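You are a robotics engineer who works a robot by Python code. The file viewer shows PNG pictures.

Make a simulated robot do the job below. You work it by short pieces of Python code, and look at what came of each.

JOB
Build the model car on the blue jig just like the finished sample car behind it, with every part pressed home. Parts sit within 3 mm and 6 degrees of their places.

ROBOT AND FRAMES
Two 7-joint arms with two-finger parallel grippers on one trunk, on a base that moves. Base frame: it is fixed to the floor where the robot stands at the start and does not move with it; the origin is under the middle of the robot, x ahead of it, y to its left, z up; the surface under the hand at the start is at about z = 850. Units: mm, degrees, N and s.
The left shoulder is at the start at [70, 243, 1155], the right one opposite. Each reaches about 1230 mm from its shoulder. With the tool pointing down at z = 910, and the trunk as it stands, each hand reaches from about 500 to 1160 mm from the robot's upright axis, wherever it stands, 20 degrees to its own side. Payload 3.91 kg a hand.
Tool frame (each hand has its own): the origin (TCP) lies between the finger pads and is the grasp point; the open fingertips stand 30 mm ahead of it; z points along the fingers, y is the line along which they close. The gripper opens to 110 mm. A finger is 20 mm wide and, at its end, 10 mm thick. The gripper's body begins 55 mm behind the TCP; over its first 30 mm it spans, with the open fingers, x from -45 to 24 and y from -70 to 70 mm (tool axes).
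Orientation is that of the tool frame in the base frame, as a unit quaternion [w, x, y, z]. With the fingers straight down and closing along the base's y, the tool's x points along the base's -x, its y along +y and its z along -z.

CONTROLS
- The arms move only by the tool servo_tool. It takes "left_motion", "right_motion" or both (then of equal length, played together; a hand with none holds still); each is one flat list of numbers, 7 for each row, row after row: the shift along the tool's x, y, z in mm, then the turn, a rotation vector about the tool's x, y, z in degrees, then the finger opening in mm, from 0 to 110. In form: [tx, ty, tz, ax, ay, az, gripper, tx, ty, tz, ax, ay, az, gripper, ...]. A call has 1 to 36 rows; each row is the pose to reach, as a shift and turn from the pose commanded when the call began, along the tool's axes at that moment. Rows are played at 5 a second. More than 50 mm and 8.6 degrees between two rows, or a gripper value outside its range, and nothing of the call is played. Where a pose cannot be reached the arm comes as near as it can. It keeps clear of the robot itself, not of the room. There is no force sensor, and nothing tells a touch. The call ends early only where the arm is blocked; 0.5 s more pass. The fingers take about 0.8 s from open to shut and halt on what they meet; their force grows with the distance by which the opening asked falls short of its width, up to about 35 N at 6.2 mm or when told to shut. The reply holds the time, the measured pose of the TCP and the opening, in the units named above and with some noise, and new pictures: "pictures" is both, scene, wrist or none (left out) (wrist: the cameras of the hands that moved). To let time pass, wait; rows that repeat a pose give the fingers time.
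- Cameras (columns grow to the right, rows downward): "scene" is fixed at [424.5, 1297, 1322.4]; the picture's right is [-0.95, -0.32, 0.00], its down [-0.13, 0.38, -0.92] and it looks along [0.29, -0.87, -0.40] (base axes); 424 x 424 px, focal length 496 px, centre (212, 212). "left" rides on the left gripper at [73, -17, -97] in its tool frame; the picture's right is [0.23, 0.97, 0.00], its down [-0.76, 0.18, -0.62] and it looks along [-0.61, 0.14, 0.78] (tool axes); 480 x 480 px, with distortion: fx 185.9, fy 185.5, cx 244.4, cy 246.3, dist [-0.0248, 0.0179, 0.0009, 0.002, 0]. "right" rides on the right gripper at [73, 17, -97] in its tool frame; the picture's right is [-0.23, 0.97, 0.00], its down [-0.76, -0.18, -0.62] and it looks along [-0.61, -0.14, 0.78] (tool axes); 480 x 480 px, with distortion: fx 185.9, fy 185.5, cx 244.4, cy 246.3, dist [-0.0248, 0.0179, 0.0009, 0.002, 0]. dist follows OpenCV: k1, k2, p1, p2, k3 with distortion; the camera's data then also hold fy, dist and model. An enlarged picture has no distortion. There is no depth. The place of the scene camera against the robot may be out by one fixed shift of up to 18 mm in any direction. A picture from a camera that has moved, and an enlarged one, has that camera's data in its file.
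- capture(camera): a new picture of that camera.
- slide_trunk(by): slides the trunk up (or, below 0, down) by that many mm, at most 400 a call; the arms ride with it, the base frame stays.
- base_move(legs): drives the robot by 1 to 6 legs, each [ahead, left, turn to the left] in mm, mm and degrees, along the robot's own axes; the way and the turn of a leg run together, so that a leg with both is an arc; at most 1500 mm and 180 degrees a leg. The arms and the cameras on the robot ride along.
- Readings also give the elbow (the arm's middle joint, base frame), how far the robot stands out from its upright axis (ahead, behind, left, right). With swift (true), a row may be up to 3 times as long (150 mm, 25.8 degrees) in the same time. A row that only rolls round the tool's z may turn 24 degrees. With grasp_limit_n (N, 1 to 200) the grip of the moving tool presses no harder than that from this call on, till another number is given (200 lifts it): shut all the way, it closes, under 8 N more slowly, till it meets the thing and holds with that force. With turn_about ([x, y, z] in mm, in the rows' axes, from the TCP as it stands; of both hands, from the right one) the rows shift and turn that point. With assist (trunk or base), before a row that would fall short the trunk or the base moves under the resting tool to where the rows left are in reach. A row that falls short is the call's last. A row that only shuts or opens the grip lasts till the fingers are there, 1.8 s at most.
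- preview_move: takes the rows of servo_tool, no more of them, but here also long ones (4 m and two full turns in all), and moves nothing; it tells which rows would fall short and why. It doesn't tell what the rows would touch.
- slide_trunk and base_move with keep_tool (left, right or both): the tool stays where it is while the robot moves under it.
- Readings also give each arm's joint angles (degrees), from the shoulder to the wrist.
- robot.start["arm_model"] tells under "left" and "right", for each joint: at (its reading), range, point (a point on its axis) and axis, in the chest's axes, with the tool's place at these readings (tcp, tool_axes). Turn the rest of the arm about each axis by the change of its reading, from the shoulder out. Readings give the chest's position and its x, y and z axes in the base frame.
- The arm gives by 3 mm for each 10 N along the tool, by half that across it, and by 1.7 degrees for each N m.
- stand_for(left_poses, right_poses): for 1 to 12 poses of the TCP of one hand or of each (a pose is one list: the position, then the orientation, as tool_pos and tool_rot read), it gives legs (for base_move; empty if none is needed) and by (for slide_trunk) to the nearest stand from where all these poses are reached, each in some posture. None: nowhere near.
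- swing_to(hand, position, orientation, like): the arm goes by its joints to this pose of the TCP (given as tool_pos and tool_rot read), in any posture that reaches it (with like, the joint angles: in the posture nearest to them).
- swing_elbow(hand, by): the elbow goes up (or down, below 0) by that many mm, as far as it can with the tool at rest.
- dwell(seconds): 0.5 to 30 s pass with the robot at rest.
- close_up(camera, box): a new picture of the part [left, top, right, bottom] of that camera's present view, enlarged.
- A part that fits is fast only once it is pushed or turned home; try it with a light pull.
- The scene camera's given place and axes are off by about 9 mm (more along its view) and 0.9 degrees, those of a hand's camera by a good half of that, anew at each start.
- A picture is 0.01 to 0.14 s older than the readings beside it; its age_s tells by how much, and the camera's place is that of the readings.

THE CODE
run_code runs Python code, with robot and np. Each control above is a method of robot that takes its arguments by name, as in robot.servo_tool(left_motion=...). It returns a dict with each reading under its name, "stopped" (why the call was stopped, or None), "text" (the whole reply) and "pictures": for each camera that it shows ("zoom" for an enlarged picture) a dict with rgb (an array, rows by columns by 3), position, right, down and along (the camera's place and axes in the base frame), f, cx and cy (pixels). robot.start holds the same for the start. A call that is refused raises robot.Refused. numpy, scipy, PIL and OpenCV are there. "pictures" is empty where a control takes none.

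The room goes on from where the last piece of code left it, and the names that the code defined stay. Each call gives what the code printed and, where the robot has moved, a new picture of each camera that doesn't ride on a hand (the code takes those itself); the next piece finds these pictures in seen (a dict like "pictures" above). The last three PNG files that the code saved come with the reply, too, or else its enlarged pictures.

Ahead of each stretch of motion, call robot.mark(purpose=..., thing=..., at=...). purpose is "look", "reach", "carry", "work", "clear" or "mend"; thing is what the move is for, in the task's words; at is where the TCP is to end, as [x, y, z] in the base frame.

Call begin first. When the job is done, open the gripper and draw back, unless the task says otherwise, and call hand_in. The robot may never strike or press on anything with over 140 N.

Request:
begin()

```text
The code runs in /workdir/runs/start0.
time_s: 0.0
left_tool_pos: [540.0, 487.8, 1142.9]
left_tool_rot: [-0.001, 0.0, 1.0, 0.0]
left_gripper_width: 110.0
left_joint angles: [57.3, 79.9, -30.8, 124.7, 100.9, -115.0, 44.3]
left_elbow: [185.4, 772.5, 1117.7]
right_tool_pos: [739.2, -34.5, 1205.2]
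right_tool_rot: [-0.001, 0.0, 1.0, -0.001]
right_gripper_width: 110.0
right_joint angles: [91.5, 27.2, -64.6, 99.2, -84.5, 115.3, -106.5]
right_elbow: [567.6, -457.9, 1182.2]
trunk travel left (down, up): [-600.0, 340.0]
robot x, y, heading: [-3.5, 2.4, -0.3]
stands out: [796.0, 270.0, 866.0, 548.0]
chest position: [10.3, 3.6, 1155.4]
chest axes: [[1.0, 0.0, -0.0084], [0.0, 1.0, -0.0031], [0.0084, 0.0031, 1.0]]
at 0 s; pictures: scene
```

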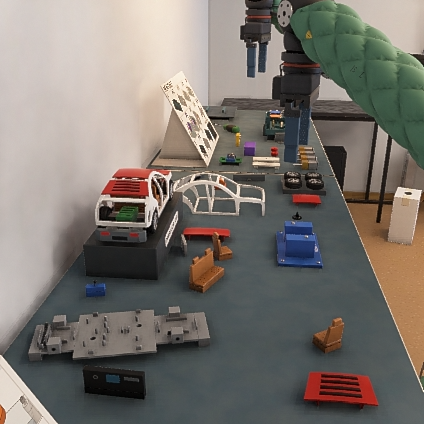

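```python
from PIL import Image
import json
print(robot.start.keys())
print({k:v for k,v in robot.start.items() if k not in ('pictures','text')})
def save(p,name,scale=1):
    im=Image.fromarray(p['rgb'])
    if scale!=1: im=im.resize((int(im.width*scale),int(im.height*scale)),Image.LANCZOS)
    im.save(name)
def info(p): return {k:v for k,v in p.items() if k!='rgb'}
L0=robot.capture(camera='left')['pictures']['left']
R0=robot.capture(camera='right')['pictures']['right']
S0=robot.capture(camera='scene')['pictures']['scene']
print(info(L0));print(info(R0));print(info(S0))
save(L0,'L0.png',2);save(R0,'R0.png',2);save(S0,'S0.png',2)
```

```text
dict_keys(['stopped', 'text', 'time_s', 'left_tool_pos', 'left_tool_rot', 'left_gripper_width', 'left_joint angles', 'left_elbow', 'right_tool_pos', 'right_tool_rot', 'right_gripper_width', 'right_joint angles', 'right_elbow', 'trunk travel left (down, up)', 'robot x, y, heading', 'stands out', 'chest position', 'chest axes', 'pictures', 'arm_model'])
{'stopped': None, 'time_s': 0.0, 'left_tool_pos': [540.0, 487.8, 1142.9], 'left_tool_rot': [-0.001, 0.0, 1.0, 0.0], 'left_gripper_width': 110.0, 'left_joint angles': [57.3, 79.9, -30.8, 124.7, 100.9, -115.0, 44.3], 'left_elbow': [185.4, 772.5, 1117.7], 'right_tool_pos': [739.2, -34.5, 1205.2], 'right_tool_rot': [-0.001, 0.0, 1.0, -0.001], 'right_gripper_width': 110.0, 'right_joint angles': [91.5, 27.2, -64.6, 99.2, -84.5, 115.3, -106.5], 'right_elbow': [567.6, -457.9, 1182.2], 'trunk travel left (down, up)': [-600.0, 340.0], 'robot x, y, heading': [-3.5, 2.4, -0.3], 'stands out': [796.0, 270.0, 866.0, 548.0], 'chest position': [10.3, 3.6, 1155.4], 'chest axes': [[1.0, 0.0, -0.0084], [0.0, 1.0, -0.0031], [0.0084, 0.0031, 1.0]], 'arm_model': {'left': {'at': [57.3, 79.88, -30.76, 124.68,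 100.95, -114.96, 44.27], 'range': [[-66.0, 170.0], [-23.0, 147.0], [-147.0, 147.0], [2.0, 144.0], [-164.0, 164.0], [-115.0, 115.0], [-172.0, 172.0]], 'point': [[60.3, 152.3, 1.7], [60.3, 238.9, 2.0], [84.4, 398.7, -12.7], [173.4, 768.1, -30.0], [299.3, 694.7, 45.4], [517.4, 479.1, 190.8], [518.2, 479.4, 135.8]], 'axis': [[0.0, -1.0, -0.0031], [0.5332, -0.0026, 0.846], [-0.1486, -0.9847, 0.0906], [0.443, -0.1482, -0.8842], [-0.6425, 0.6353, -0.4284], [-0.698, -0.716, -0.0149], [-0.0155, -0.0057, 0.9999]], 'slides': [False, False, False, False, False, False, False], 'tcp': [520.3, 480.2, 0.8], 'tool_axes': [[-0.9999, 0.0001, -0.0155], [0.0, 1.0, 0.0057], [0.0155, 0.0057, -0.9999]]}, 'right': {'at': [91.48, 27.16, -64.56, 99.2, -84.51, 115.3, -106.5], 'range': [[-66.0, 170.0], [-23.0, 147.0], [-147.0, 147.0], [2.0, 144.0], [-164.0, 164.0], [-115.0, 115.0], [-172.0, 172.0]], 'point': [[60.3, -159.4, 0.8], [60.3, -246.1, 0.5], [204.5, -320.2, 5.2], [555.9, -463.2, 32.8], [630.8, -337.1, 106.1], [715.6, -43.5, 253.9], [716.5, -43.2, 198.9]], 'axis': [[0.0, -1.0, -0.0031], [0.0343, 0.0031, -0.9994], [0.8892, -0.4566, 0.0291], [-0.2269, -0.385, 0.8946], [0.2499, 0.8648, 0.4355], [-0.9587, 0.2841, -0.014], [0.0161, 0.0048, -0.9999]], 'slides': [False, False, False, False, False, False, False], 'tcp': [718.6, -42.6, 63.9], 'tool_axes': [[-0.9999, 0.0001, -0.0161], [0.0001, 1.0, 0.0048], [0.0161, 0.0048, -0.9999]]}}}
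{'position': array([ 466.1,  470.6, 1239.2]), 'right': array([-0.2288,  0.9735,  0.0012]), 'down': array([0.7628, 0.1785, 0.6216]), 'along': array([ 0.6049,  0.1431, -0.7833]), 'f': 185.9, 'cx': 244.4, 'cy': 246.3, 'fy': 185.5, 'dist': array([-0.0248,  0.0179,  0.0009,  0.002 ,  0.    ]), 'model': 'radial', 'age_s': 0.032}
{'position': array([ 665.1,  -16.6, 1302.5]), 'right': array([ 0.2273,  0.9738, -0.0016]), 'down': array([ 0.7623, -0.1769,  0.6226]), 'along': array([ 0.6061, -0.1427, -0.7825]), 'f': 185.9, 'cx': 244.4, 'cy': 246.3, 'fy': 185.5, 'dist': array([-0.0248,  0.0179,  0.0009,  0.002 ,  0.    ]), 'model': 'radial', 'age_s': 0.045}
{'position': array([ 424.5, 1297. , 1322.4]), 'right': array([-0.9472, -0.3207,  0.    ]), 'down': array([-0.1272,  0.3757, -0.918 ]), 'along': array([ 0.2944, -0.8695, -0.3966]), 'f': 495.9, 'cx': 212.0, 'cy': 212.0, 'age_s': 0.035}
at 0 s; pictures: L0.png, R0.png, S0.png
```

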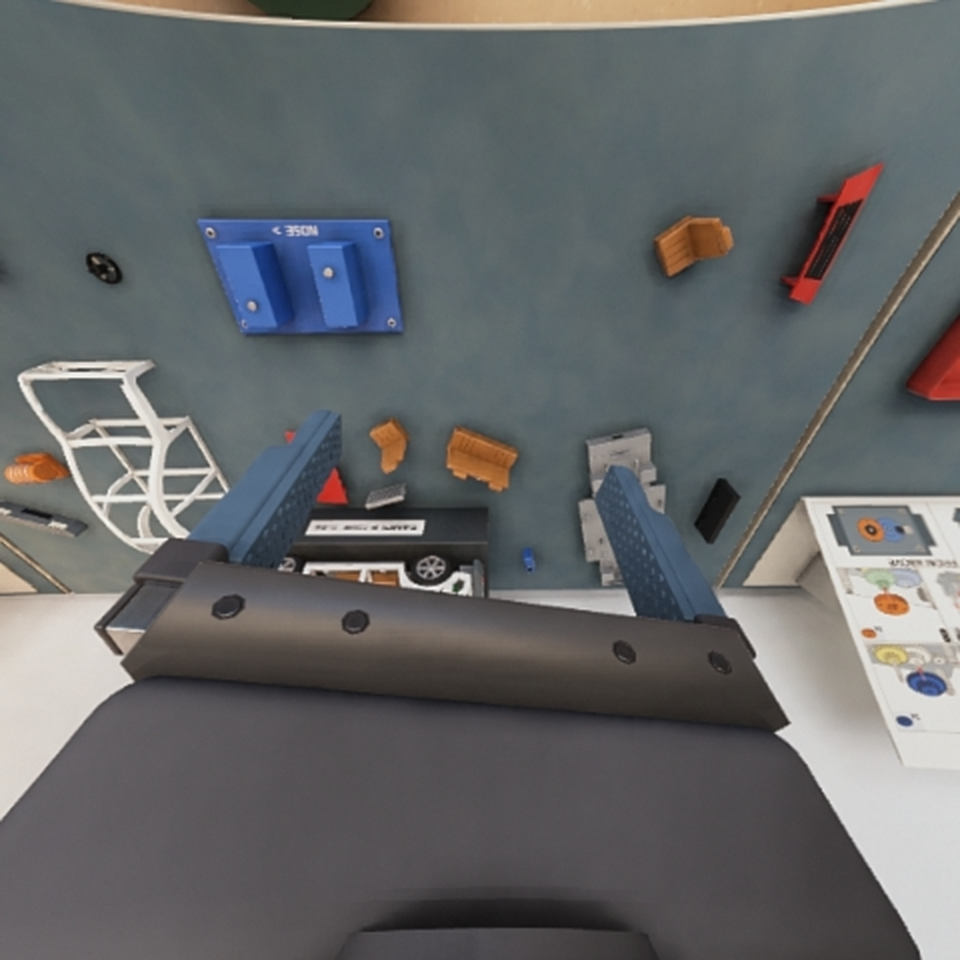

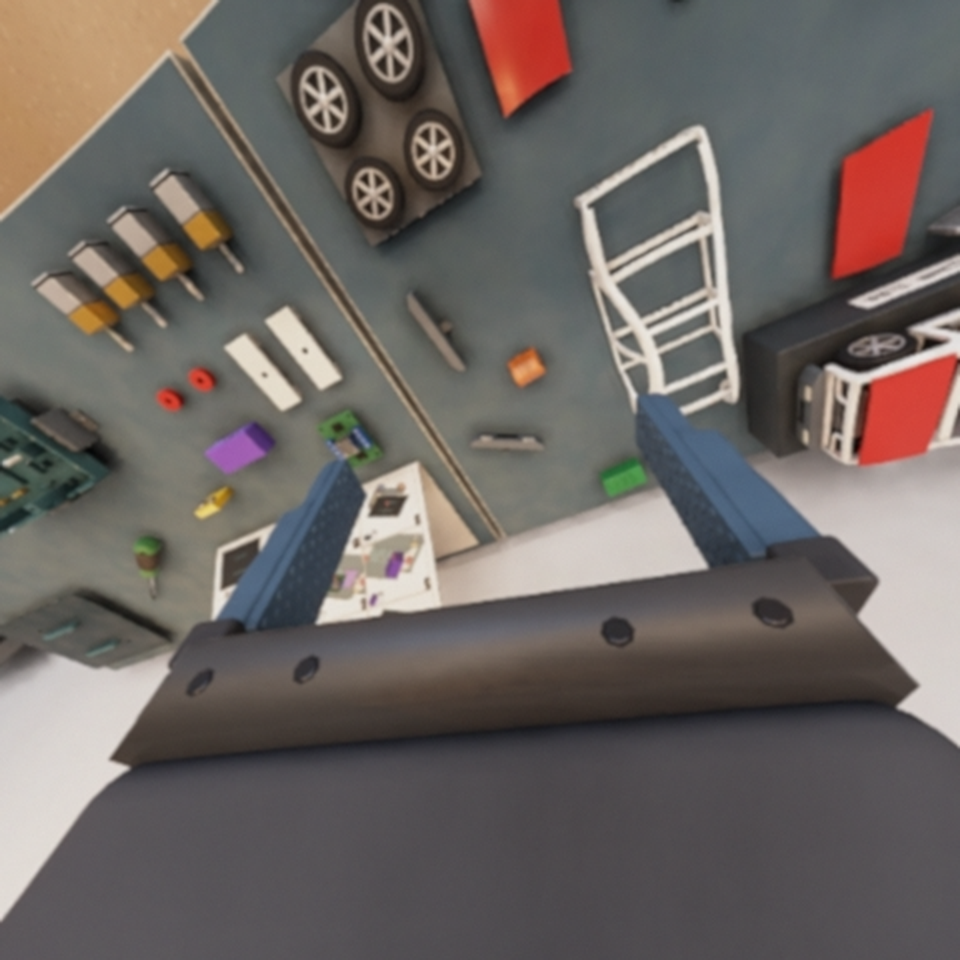

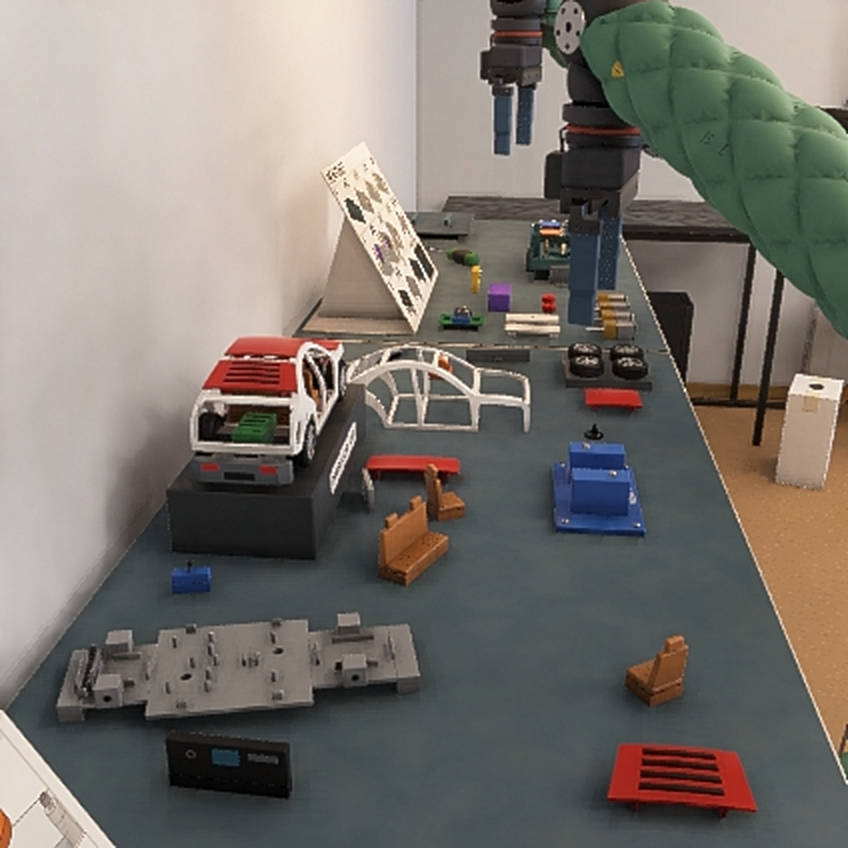

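```python
def zoom(cam,box,name=None):
    r=robot.close_up(camera=cam,box=box)
    p=r['pictures']['zoom']
    if name: save(p,name)
    return p
Z1=zoom('scene',[75,155,205,285],'z1.png')
Z2=zoom('scene',[20,260,220,424],'z2.png')
Z3=zoom('scene',[160,160,340,310],'z3.png')
print(info(Z1),Z1['rgb'].shape,Z2['rgb'].shape)
```

```text
{'position': array([ 424.5, 1297. , 1322.4]), 'right': array([-0.9472, -0.3207,  0.    ]), 'down': array([-0.1272,  0.3757, -0.918 ]), 'along': array([ 0.2944, -0.8695, -0.3966]), 'f': 1617.5, 'cx': 446.8, 'cy': 185.9, 'age_s': 0.035} (424, 424, 3) (424, 424, 3)
at 0 s; pictures: z1.png, z2.png, z3.png
```

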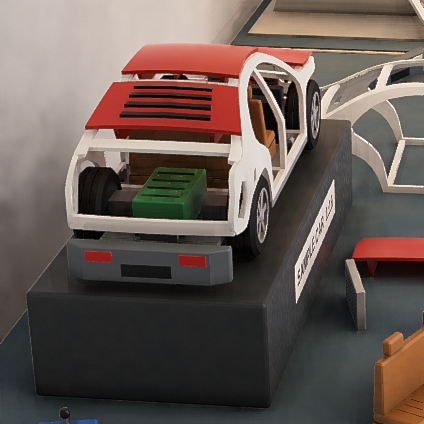

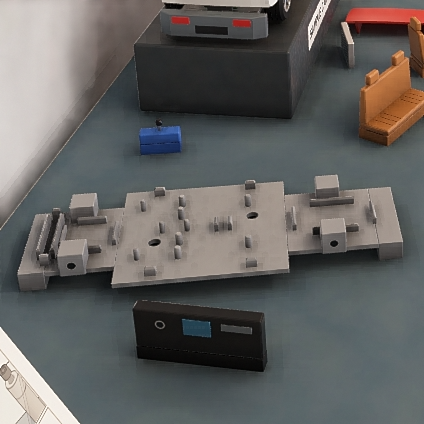

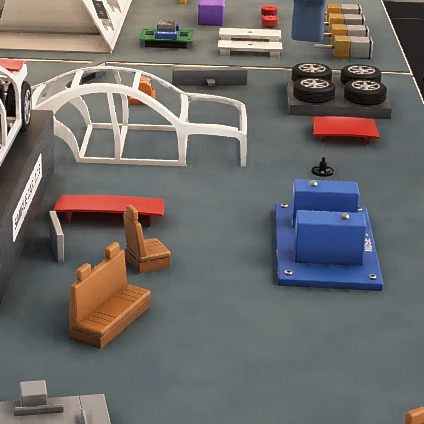

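```python
def mosaic(cam,x0,y0,nx,ny,step,name):
    rows=[];ps=[]
    for j in range(ny):
        row=[]
        for i in range(nx):
            p=zoom(cam,[x0+i*step,y0+j*step,x0+(i+1)*step,y0+(j+1)*step]); ps.append(p)
            row.append(p['rgb'])
        rows.append(np.hstack(row))
    im=np.vstack(rows)
    Image.fromarray(im).save(name)
    return im,ps
M1,_=mosaic('scene',75,155,2,2,60,'m1.png')
M2,_=mosaic('scene',20,275,3,2,70,'m2.png')
M3,_=mosaic('scene',160,160,3,2,60,'m3.png')
```

```text
at 0 s; pictures: m1.png, m2.png, m3.png
```

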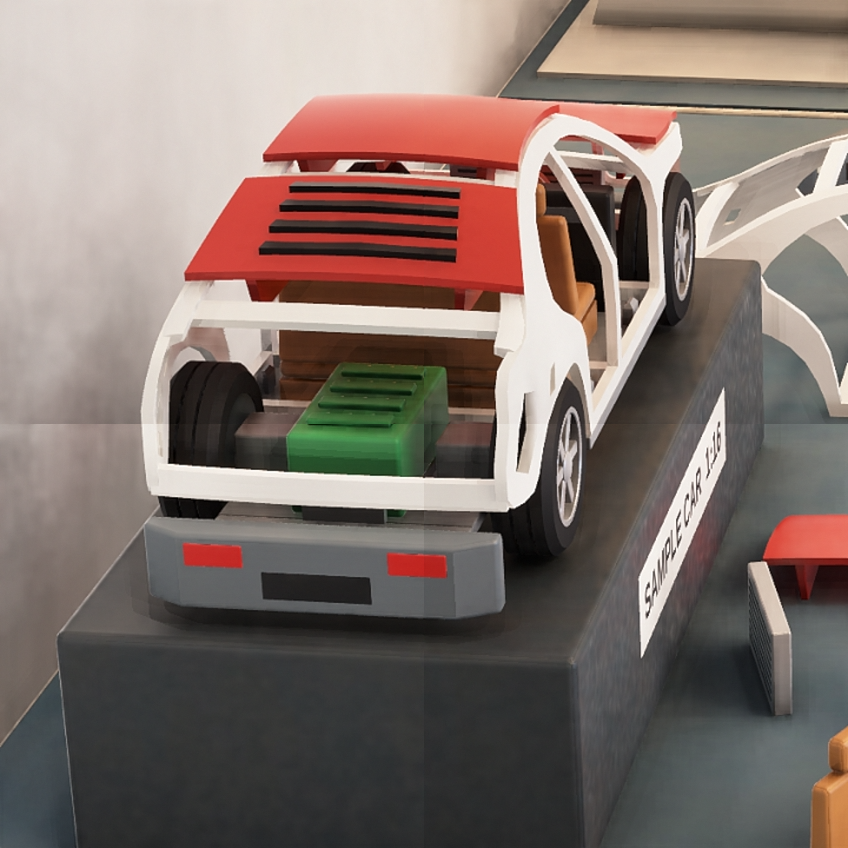

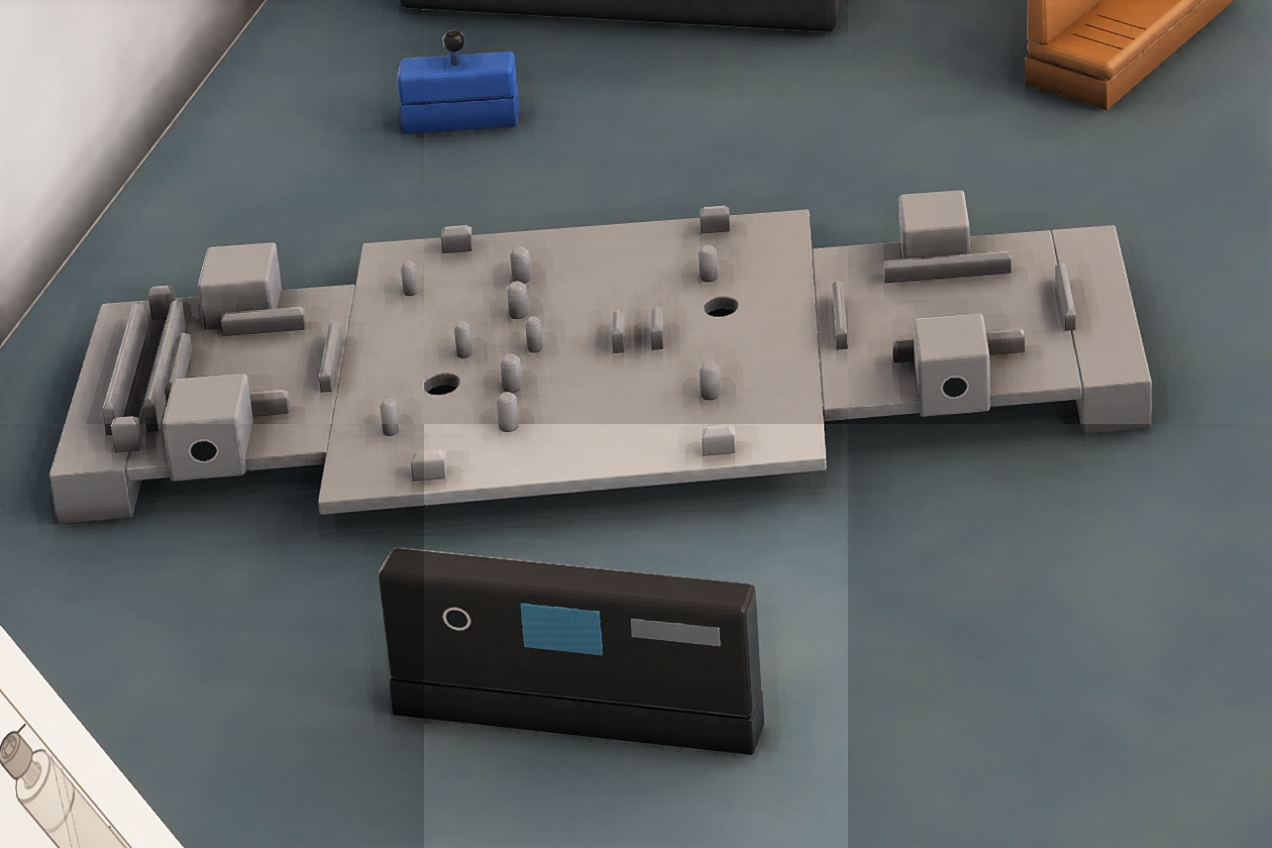

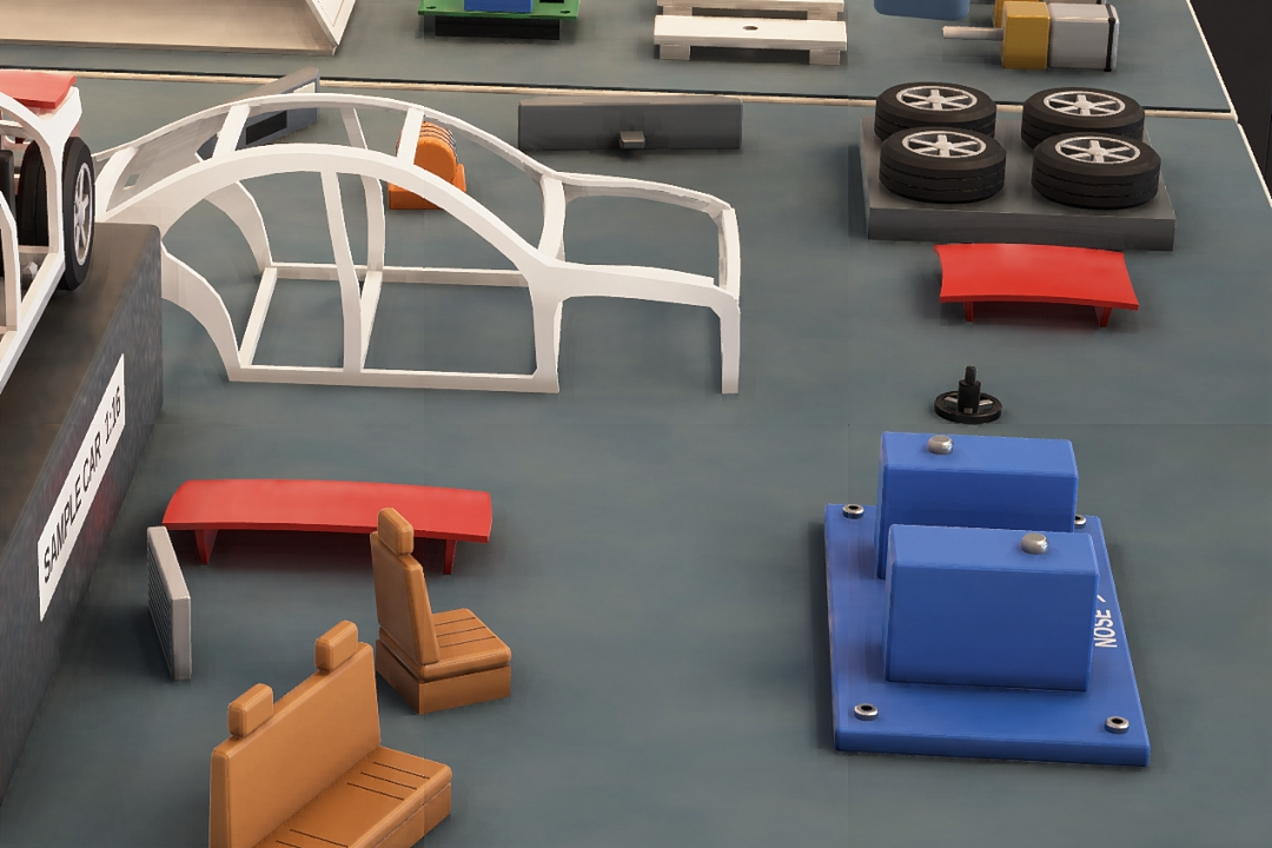

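```python
import time
A1,psA1=mosaic('left',90,90,2,1,80,'m1.png')
A2,psA2=mosaic('left',130,190,2,2,70,'m2.png')
A3,psA3=mosaic('left',270,70,2,3,85,'m3.png')
print(info(psA1[0]),psA1[0]['rgb'].shape)
```

```text
{'position': array([ 466.1,  470.6, 1239.2]), 'right': array([-0.2288,  0.9735,  0.0012]), 'down': array([0.7628, 0.1785, 0.6216]), 'along': array([ 0.6049,  0.1431, -0.7833]), 'f': 1095.3, 'cx': 922.9, 'cy': 934.4, 'age_s': 0.032} (480, 480, 3)
at 0 s; pictures: m1.png, m2.png, m3.png
```

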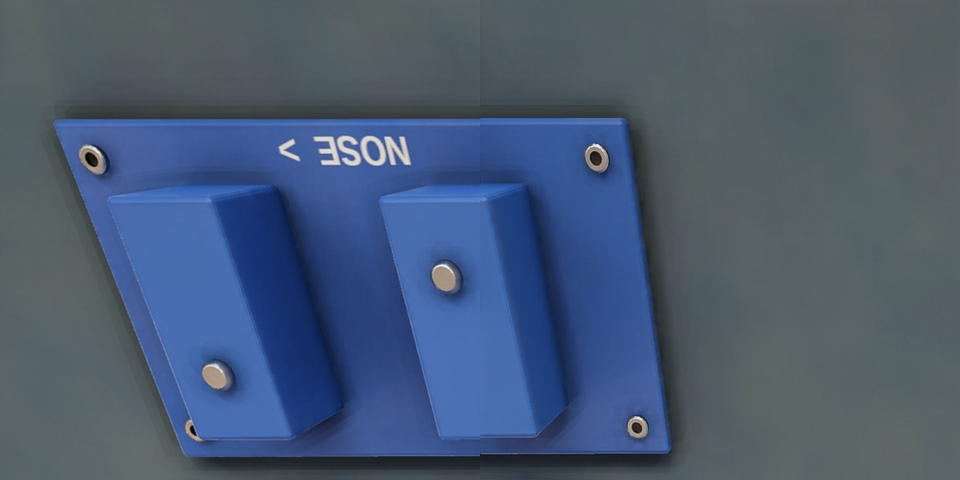

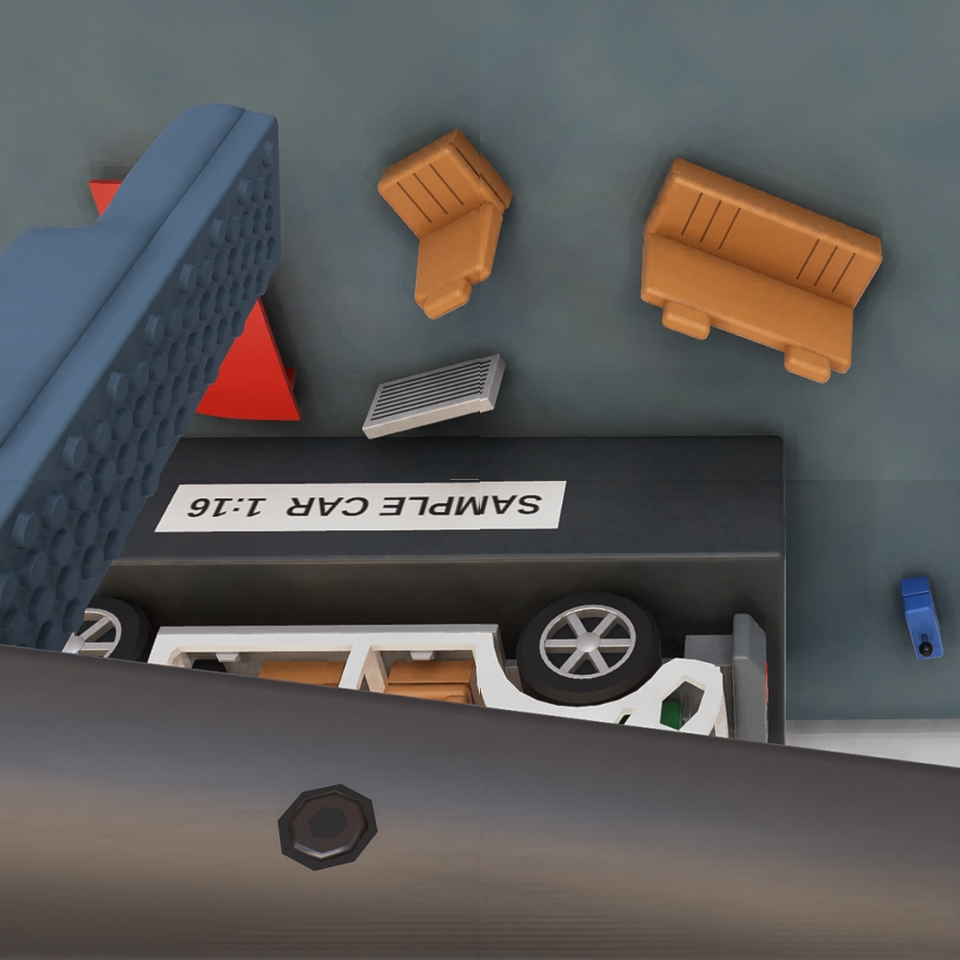

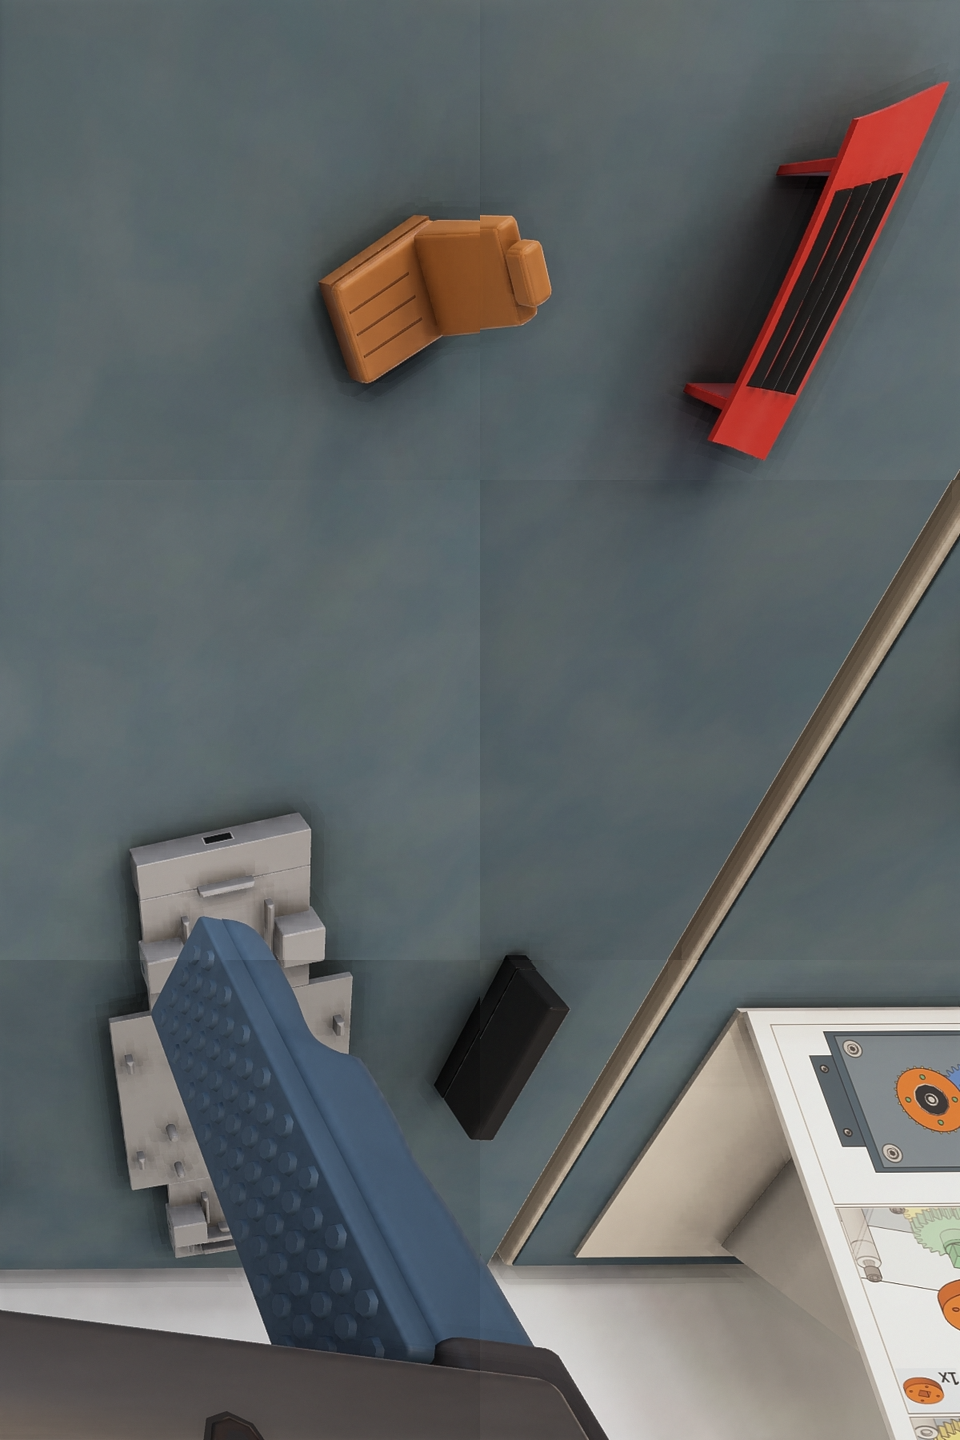

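```python
B1,psB1=mosaic('right',130,0,2,2,85,'m1.png')
B2,psB2=mosaic('right',190,130,2,2,70,'m2.png')
B3,psB3=mosaic('right',280,45,2,2,100,'m3.png')
```

```text
at 0 s; pictures: m1.png, m2.png, m3.png
```

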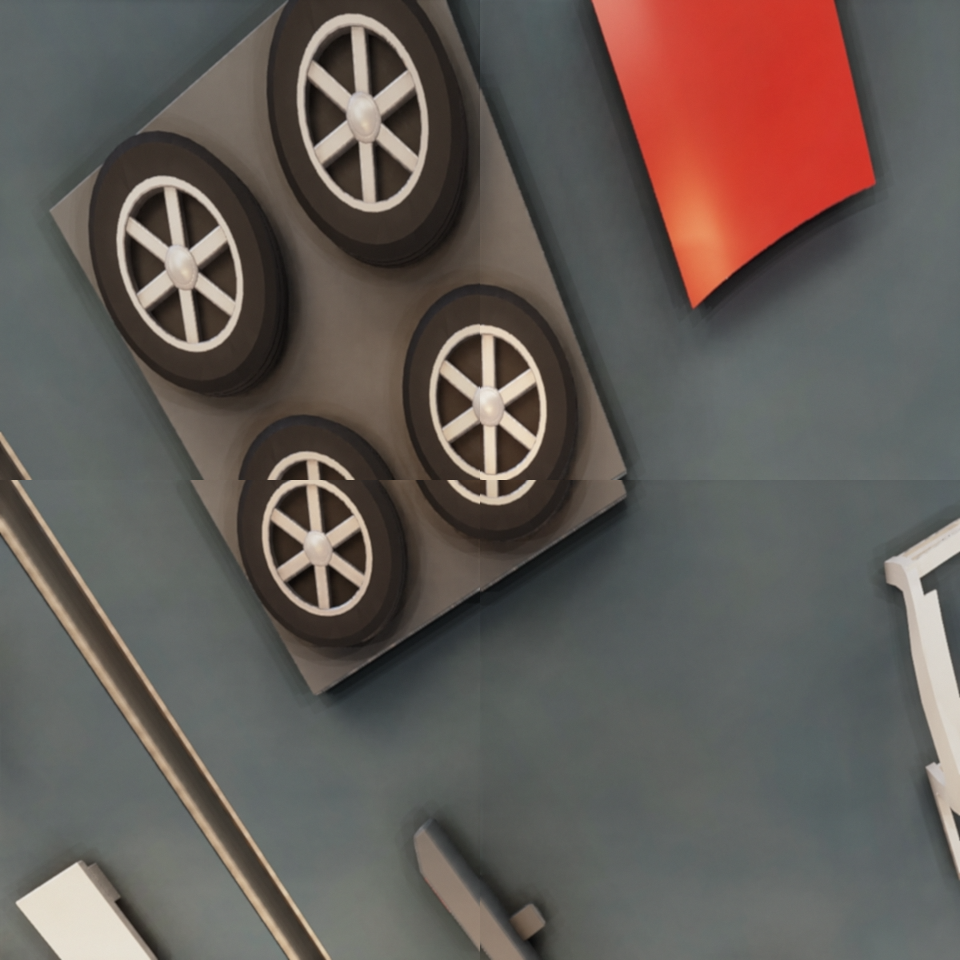

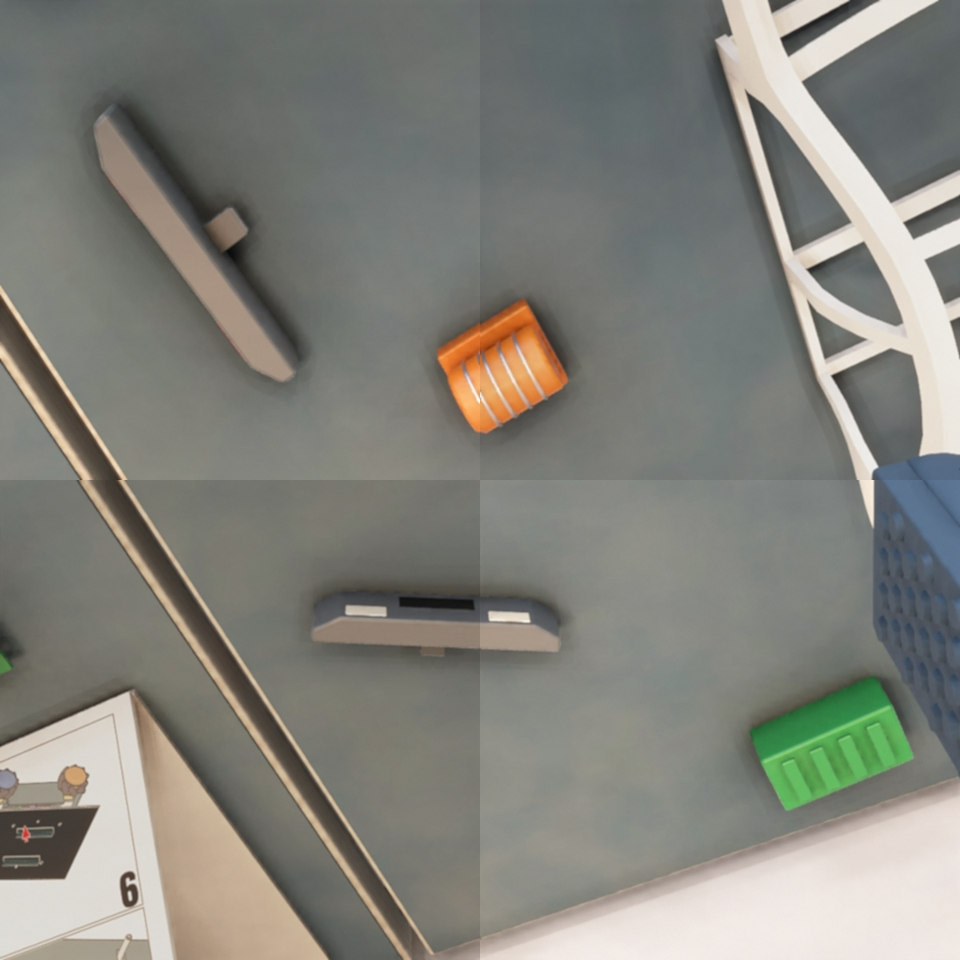

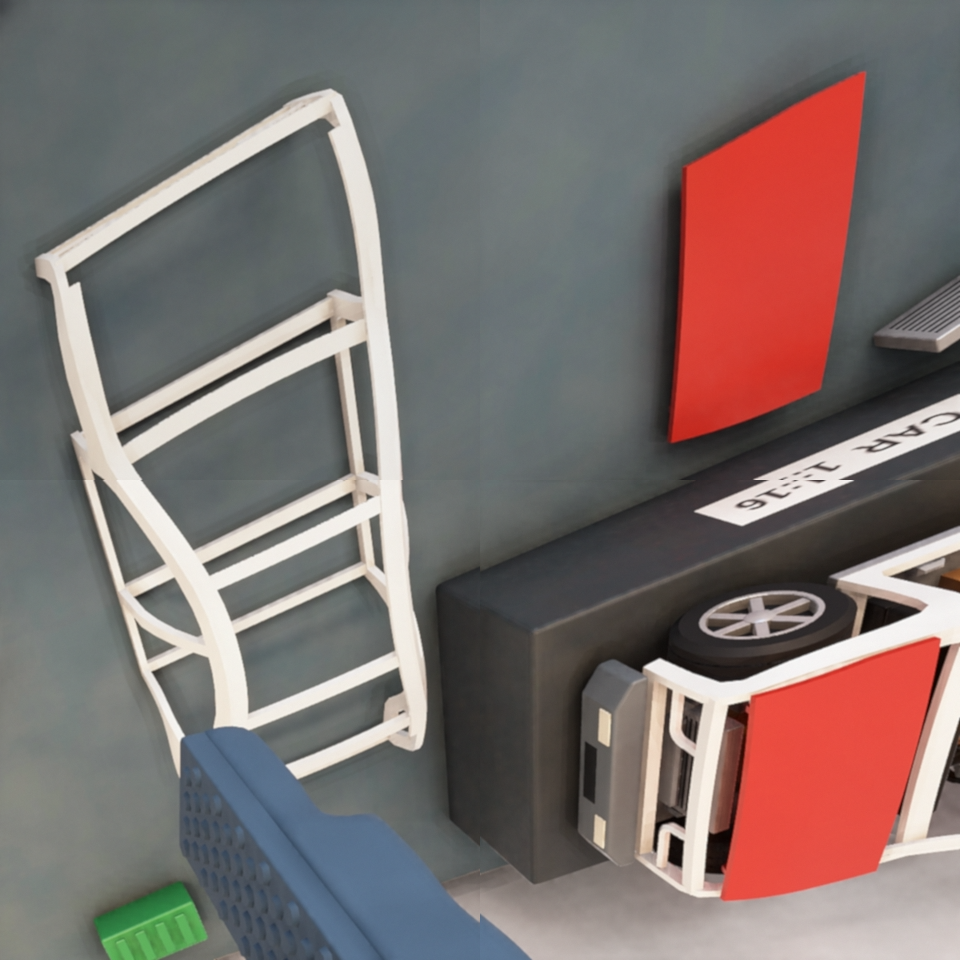

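```python
import cv2
from scipy.spatial.transform import Rotation as Rot, Slerp
from scipy.optimize import least_squares
from PIL import ImageDraw
np.set_printoptions(precision=2,suppress=True,linewidth=160)
CAL={'left':np.zeros(6),'right':np.zeros(6),'scene':np.zeros(6)}  # camera-frame shift (mm), rotvec(deg)
def campose(p,cal=None):
    R=np.array([p['right'],p['down'],p['along']]).T
    U,_,Vt=np.linalg.svd(R);R=U@Vt
    c=np.array(p['position'],float)
    k=(cal or CAL)[p['cam']]
    return c+R@k[:3], R@Rot.from_rotvec(np.radians(k[3:])).as_matrix()
def proj(p,P,cal=None):
    c,R=campose(p,cal)
    X=(np.asarray(P,float)-c)@R
    x=X[...,0]/X[...,2];y=X[...,1]/X[...,2]
    if 'dist' in p:
        k1,k2,p1,p2,k3=p['dist'];r2=x*x+y*y;s=1+k1*r2+k2*r2*r2
        x,y=x*s+2*p1*x*y+p2*(r2+2*x*x),y*s+p1*(r2+2*y*y)+2*p2*x*y
    return np.stack([p['cx']+p['f']*x,p['cy']+p.get('fy',p['f'])*y],-1)
def ray(p,uv,cal=None):
    c,R=campose(p,cal)
    x=(uv[0]-p['cx'])/p['f'];y=(uv[1]-p['cy'])/p.get('fy',p['f'])
    if 'dist' in p:
        k1,k2,p1,p2,k3=p['dist'];x0,y0=x,y
        for _ in range(30):
            r2=x*x+y*y;s=1+k1*r2+k2*r2*r2
            x,y=(x0-2*p1*x*y-p2*(r2+2*x*x))/s,(y0-p1*(r2+2*y*y)-2*p2*x*y)/s
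    d=R@np.array([x,y,1.]);return c,d/np.linalg.norm(d)
def atz(p,uv,z):
    c,d=ray(p,uv);return c+d*(z-c[2])/d[2]
def tri(obs):
    A=np.zeros((3,3));b=np.zeros(3);rs=[]
    for p,uv in obs:
        c,d=ray(p,uv);M=np.eye(3)-np.outer(d,d);A+=M;b+=M@c;rs.append((c,M))
    X=np.linalg.solve(A,b);return X,np.array([np.linalg.norm(M@(X-c)) for c,M in rs])
def tag(ps,cam):
    for p in ps:p['cam']=cam
tag([L0]+psA1+psA2+psA3,'left');tag([R0]+psB1+psB2+psB3,'right');tag([S0],'scene')
def zoom(cam,box,name=None):
    r=robot.close_up(camera=cam,box=[float(b) for b in box])
    p=r['pictures']['zoom'];p['cam']=cam;p['box']=list(box)
    if name: save(p,name)
    return p
def cap(cam):
    r=robot.capture(camera=cam);p=r['pictures'][cam];p['cam']=cam;p['r']={k:v for k,v in r.items() if k!='pictures'};return p
rs=[robot.capture(camera='left') for i in range(8)]
print(rs[0].keys())
for r in rs: print(r.get('left_tool_pos'),r.get('left_tool_rot'),r['pictures']['left']['position'],np.round(r['pictures']['left']['along']*1000,1))
print(robot.close_up(camera='left',box=[0,0,80,80])['text'])
def ortho(ps,x0,x1,y0,y1,z,s,grid=None,name=None):
    # picture up = +x, picture right = -y
    xs=np.arange(x1,x0,-1/s);ys=np.arange(y1,y0,-1/s)
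    Y,X=np.meshgrid(ys,xs);P=np.stack([X,Y,np.full_like(X,z)],-1)
    out=np.zeros(X.shape+(3,),np.uint8)
    for p in ps:
        uv=(proj(p,P)-0.5).astype(np.float32);h,w=p['rgb'].shape[:2]
        c,R=campose(p)
        ok=(uv[...,0]>=0)&(uv[...,0]<=w-1)&(uv[...,1]>=0)&(uv[...,1]<=h-1)&(((P-c)@R[:,2])>0)
        im=cv2.remap(p['rgb'],uv[...,0],uv[...,1],cv2.INTER_CUBIC)
        out[ok]=im[ok]
    im=Image.fromarray(out)
    if grid:
        d=ImageDraw.Draw(im,'RGBA')
        for x in np.arange(np.ceil(x0/grid)*grid,x1,grid):
            d.line([(0,(x1-x)*s),(im.width,(x1-x)*s)],fill=(255,255,0,70));d.text((2,(x1-x)*s),'%d'%x,fill=(255,255,0,255))
        for y in np.arange(np.ceil(y0/grid)*grid,y1,grid):
            d.line([((y1-y)*s,0),((y1-y)*s,im.height)],fill=(255,255,0,70));d.text(((y1-y)*s+2,2),'%d'%y,fill=(255,255,0,255))
    if name: im.save(name)
    return im
ortho([L0]+psA1+psA2+psA3,300,1100,-250,900,850,1.1,50,'o1.png');
ortho([R0]+psB1+psB2+psB3,300,1100,-250,900,850,1.1,50,'o2.png');
ortho([S0],300,1100,-250,900,850,1.1,50,'o3.png');
```

```text
dict_keys(['stopped', 'text', 'taken', 'pictures'])
None None [ 466.1  470.6 1239.2] [ 604.9  143.1 -783.3]
None None [ 466.1  470.6 1239.2] [ 604.9  143.1 -783.3]
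None None [ 466.1  470.6 1239.2] [ 604.9  143.1 -783.3]
None None [ 466.1  470.6 1239.2] [ 604.9  143.1 -783.3]
None None [ 466.1  470.6 1239.2] [ 604.9  143.1 -783.3]
None None [ 466.1  470.6 1239.2] [ 604.9  143.1 -783.3]
None None [ 466.1  470.6 1239.2] [ 604.9  143.1 -783.3]
None None [ 466.1  470.6 1239.2] [ 604.9  143.1 -783.3]
6.20 times; it has an f, cx and cy of its own
at 0 s; pictures: o1.png, o2.png, o3.png
```

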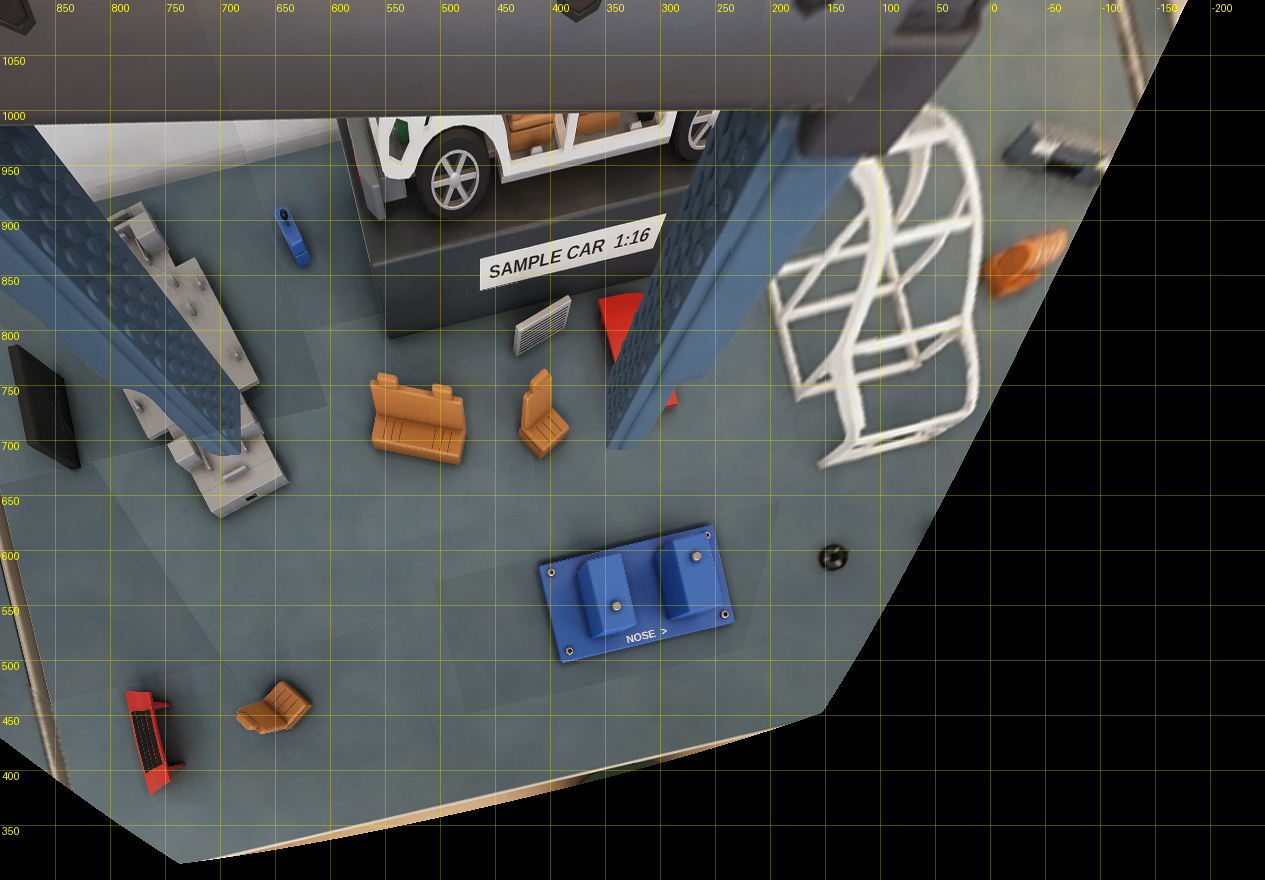

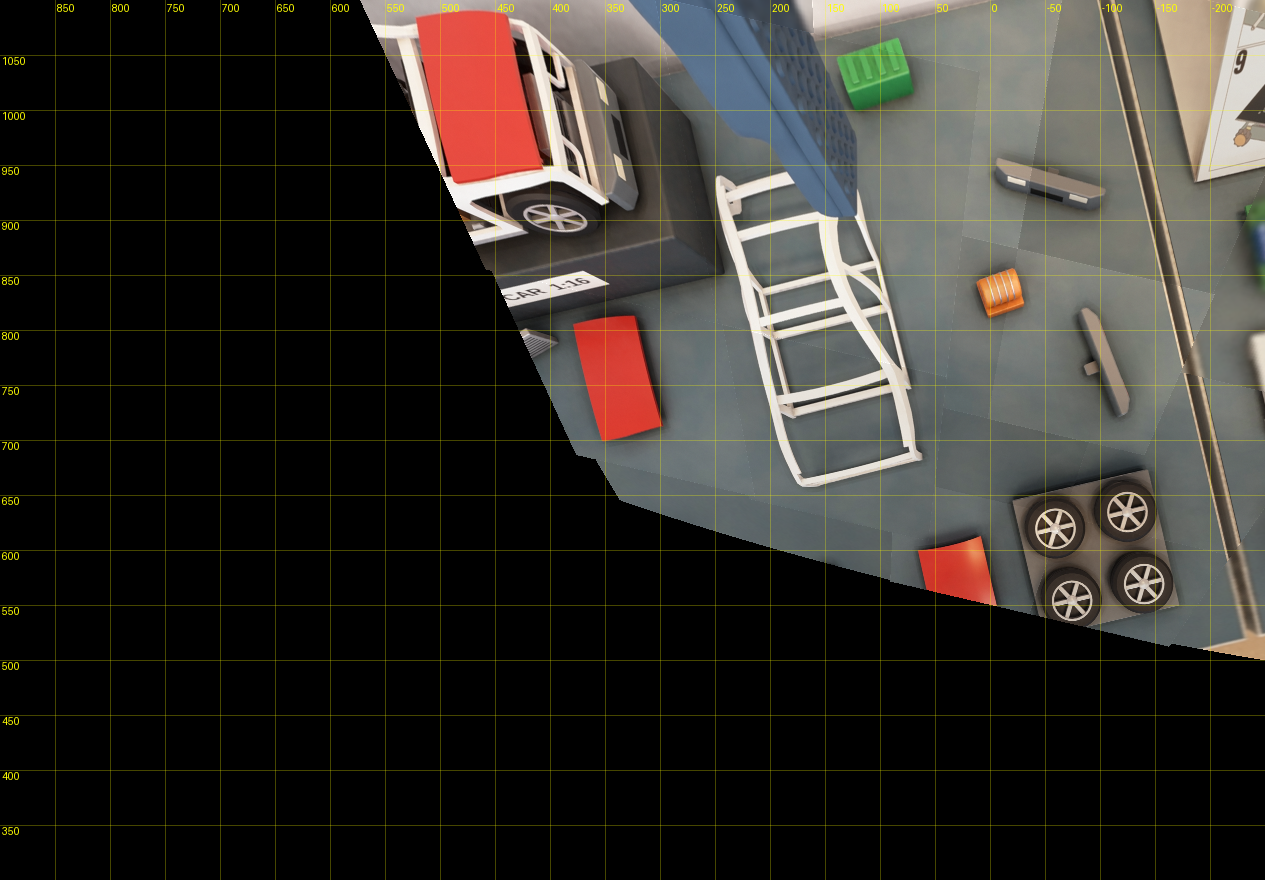

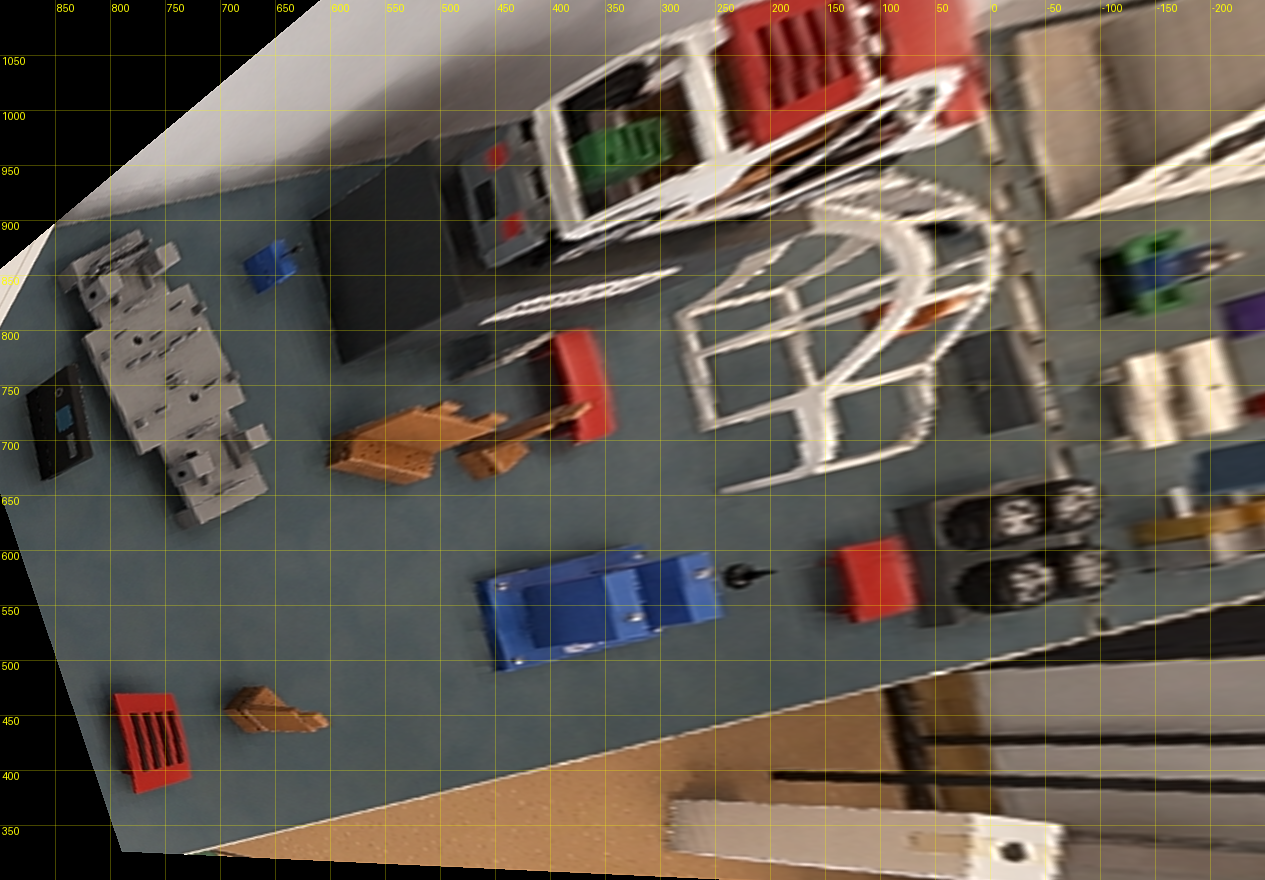

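```python
STA={}   # per-station small corrections
def campose(p,cal=None):
    R=np.array([p['right'],p['down'],p['along']]).T
    U,_,Vt=np.linalg.svd(R);R=U@Vt
    c=np.array(p['position'],float)
    C=(cal or CAL)
    k=C[p['cam']]
    c=c+R@k[:3];R=R@Rot.from_rotvec(np.radians(k[3:])).as_matrix()
    s=C.get(skey(p))
    if s is not None:
        c=c+s[:3];R=Rot.from_rotvec(np.radians(s[3:])).as_matrix()@R
    if 'Rv' in p:R=R@p['Rv']
    return c,R
def skey(p): return (p['cam'],)+tuple(np.round(p['position'],1))+tuple(np.round(p['along'],4))
V={}
def stitch(tiles,P,half,name=None,up=(0,0,1),n=960,aspect=1.0,base=None):
    p0=tiles[0]
    q={k:p0[k] for k in ('position','right','down','along','cam')}
    c,R=campose(q)
    z=np.asarray(P,float)-c;D=np.linalg.norm(z);z/=D
    x=np.cross(z,np.array(up,float));x/=np.linalg.norm(x);y=np.cross(z,x)
    q['Rv']=R.T@np.array([x,y,z]).T
    W=n;H=int(n*aspect)
    q['f']=W/2/half*D;q['cx']=W/2;q['cy']=H/2
    U,Vv=np.meshgrid(np.arange(W)+.5,np.arange(H)+.5)
    Pw=c+100*(z+((U-W/2)/q['f'])[...,None]*x+((Vv-H/2)/q['f'])[...,None]*y)
    out=np.zeros((H,W,3));wt=np.zeros((H,W))
    for p in tiles:
        uv=(proj(p,Pw)-0.5).astype(np.float32);h,w=p['rgb'].shape[:2]
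        m=np.minimum(np.minimum(uv[...,0]+.5,w-.5-uv[...,0]),np.minimum(uv[...,1]+.5,h-.5-uv[...,1]))
        m=np.clip(m,0,25)*(1e-4 if 'dist' in p else 1)
        if m.max()<=0: continue
        im=cv2.remap(p['rgb'],uv[...,0],uv[...,1],cv2.INTER_CUBIC,borderMode=cv2.BORDER_REPLICATE)
        out+=im*m[...,None];wt+=m
    q['rgb']=np.clip(out/np.maximum(wt,1e-9)[...,None],0,255).astype(np.uint8)
    q['tiles']=tiles
    if name: V[name]=q
    return q
def vview(cam,P,half,name=None,up=(0,0,1),n=960,aspect=1.0,show=True):
    b=cap(cam);c,R=campose(b)
    z=np.asarray(P,float)-c;D=np.linalg.norm(z);z/=D
    x=np.cross(z,np.array(up,float));x/=np.linalg.norm(x);y=np.cross(z,x)
    g=np.linspace(-1,1,25);A,B=np.meshgrid(g,g)
    Pw=c+D*z+half*(A[...,None]*x+aspect*B[...,None]*y)
    uv=proj(b,Pw).reshape(-1,2);N=b['rgb'].shape[0]
    uv=uv[(uv>-5).all(1)&(uv<N+5).all(1)]
    if len(uv)==0: raise Exception('not in view')
    lo=np.clip(uv.min(0)-3,0,N);hi=np.clip(uv.max(0)+3,0,N)
    need=n/2/half*D/b['f']
    step=max(N/6.0,N/max(need,1)*0.9)
    if cam=='scene': step=max(N/7.0,N/max(need,1)*0.9)
    step=min(step,N)
    tiles=[]
    def starts(a,bb):
        k=max(1,int(np.ceil((bb-a-step)/(step*0.86)))+1)
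        s=[(a+bb-step)/2] if k==1 else np.linspace(a,bb-step,k)
        return [float(np.clip(v,0,N-step)) for v in s]
    for y0 in starts(lo[1],hi[1]):
        for x0 in starts(lo[0],hi[0]):
            if ((uv[:,0]>x0-3)&(uv[:,0]<x0+step+3)&(uv[:,1]>y0-3)&(uv[:,1]<y0+step+3)).any():
                tiles.append(zoom(cam,[x0,y0,x0+step,y0+step]))
    if 'dist' in b: tiles.append(b)
    q=stitch(tiles,P,half,name,up,n,aspect)
    if name and show: save(q,name+'.png')
    return q
t0=time.time()
vview('left',[560,320,850],120,'L0jig',aspect=0.75)
vview('scene',[560,320,850],110,'S0jig',aspect=0.75)
vview('left',[770,430,850],230,'L0mid',aspect=0.7,n=1280)
print(time.time()-t0)
```

```text
35.80550813674927
at 0 s; pictures: L0jig.png, S0jig.png, L0mid.png
```

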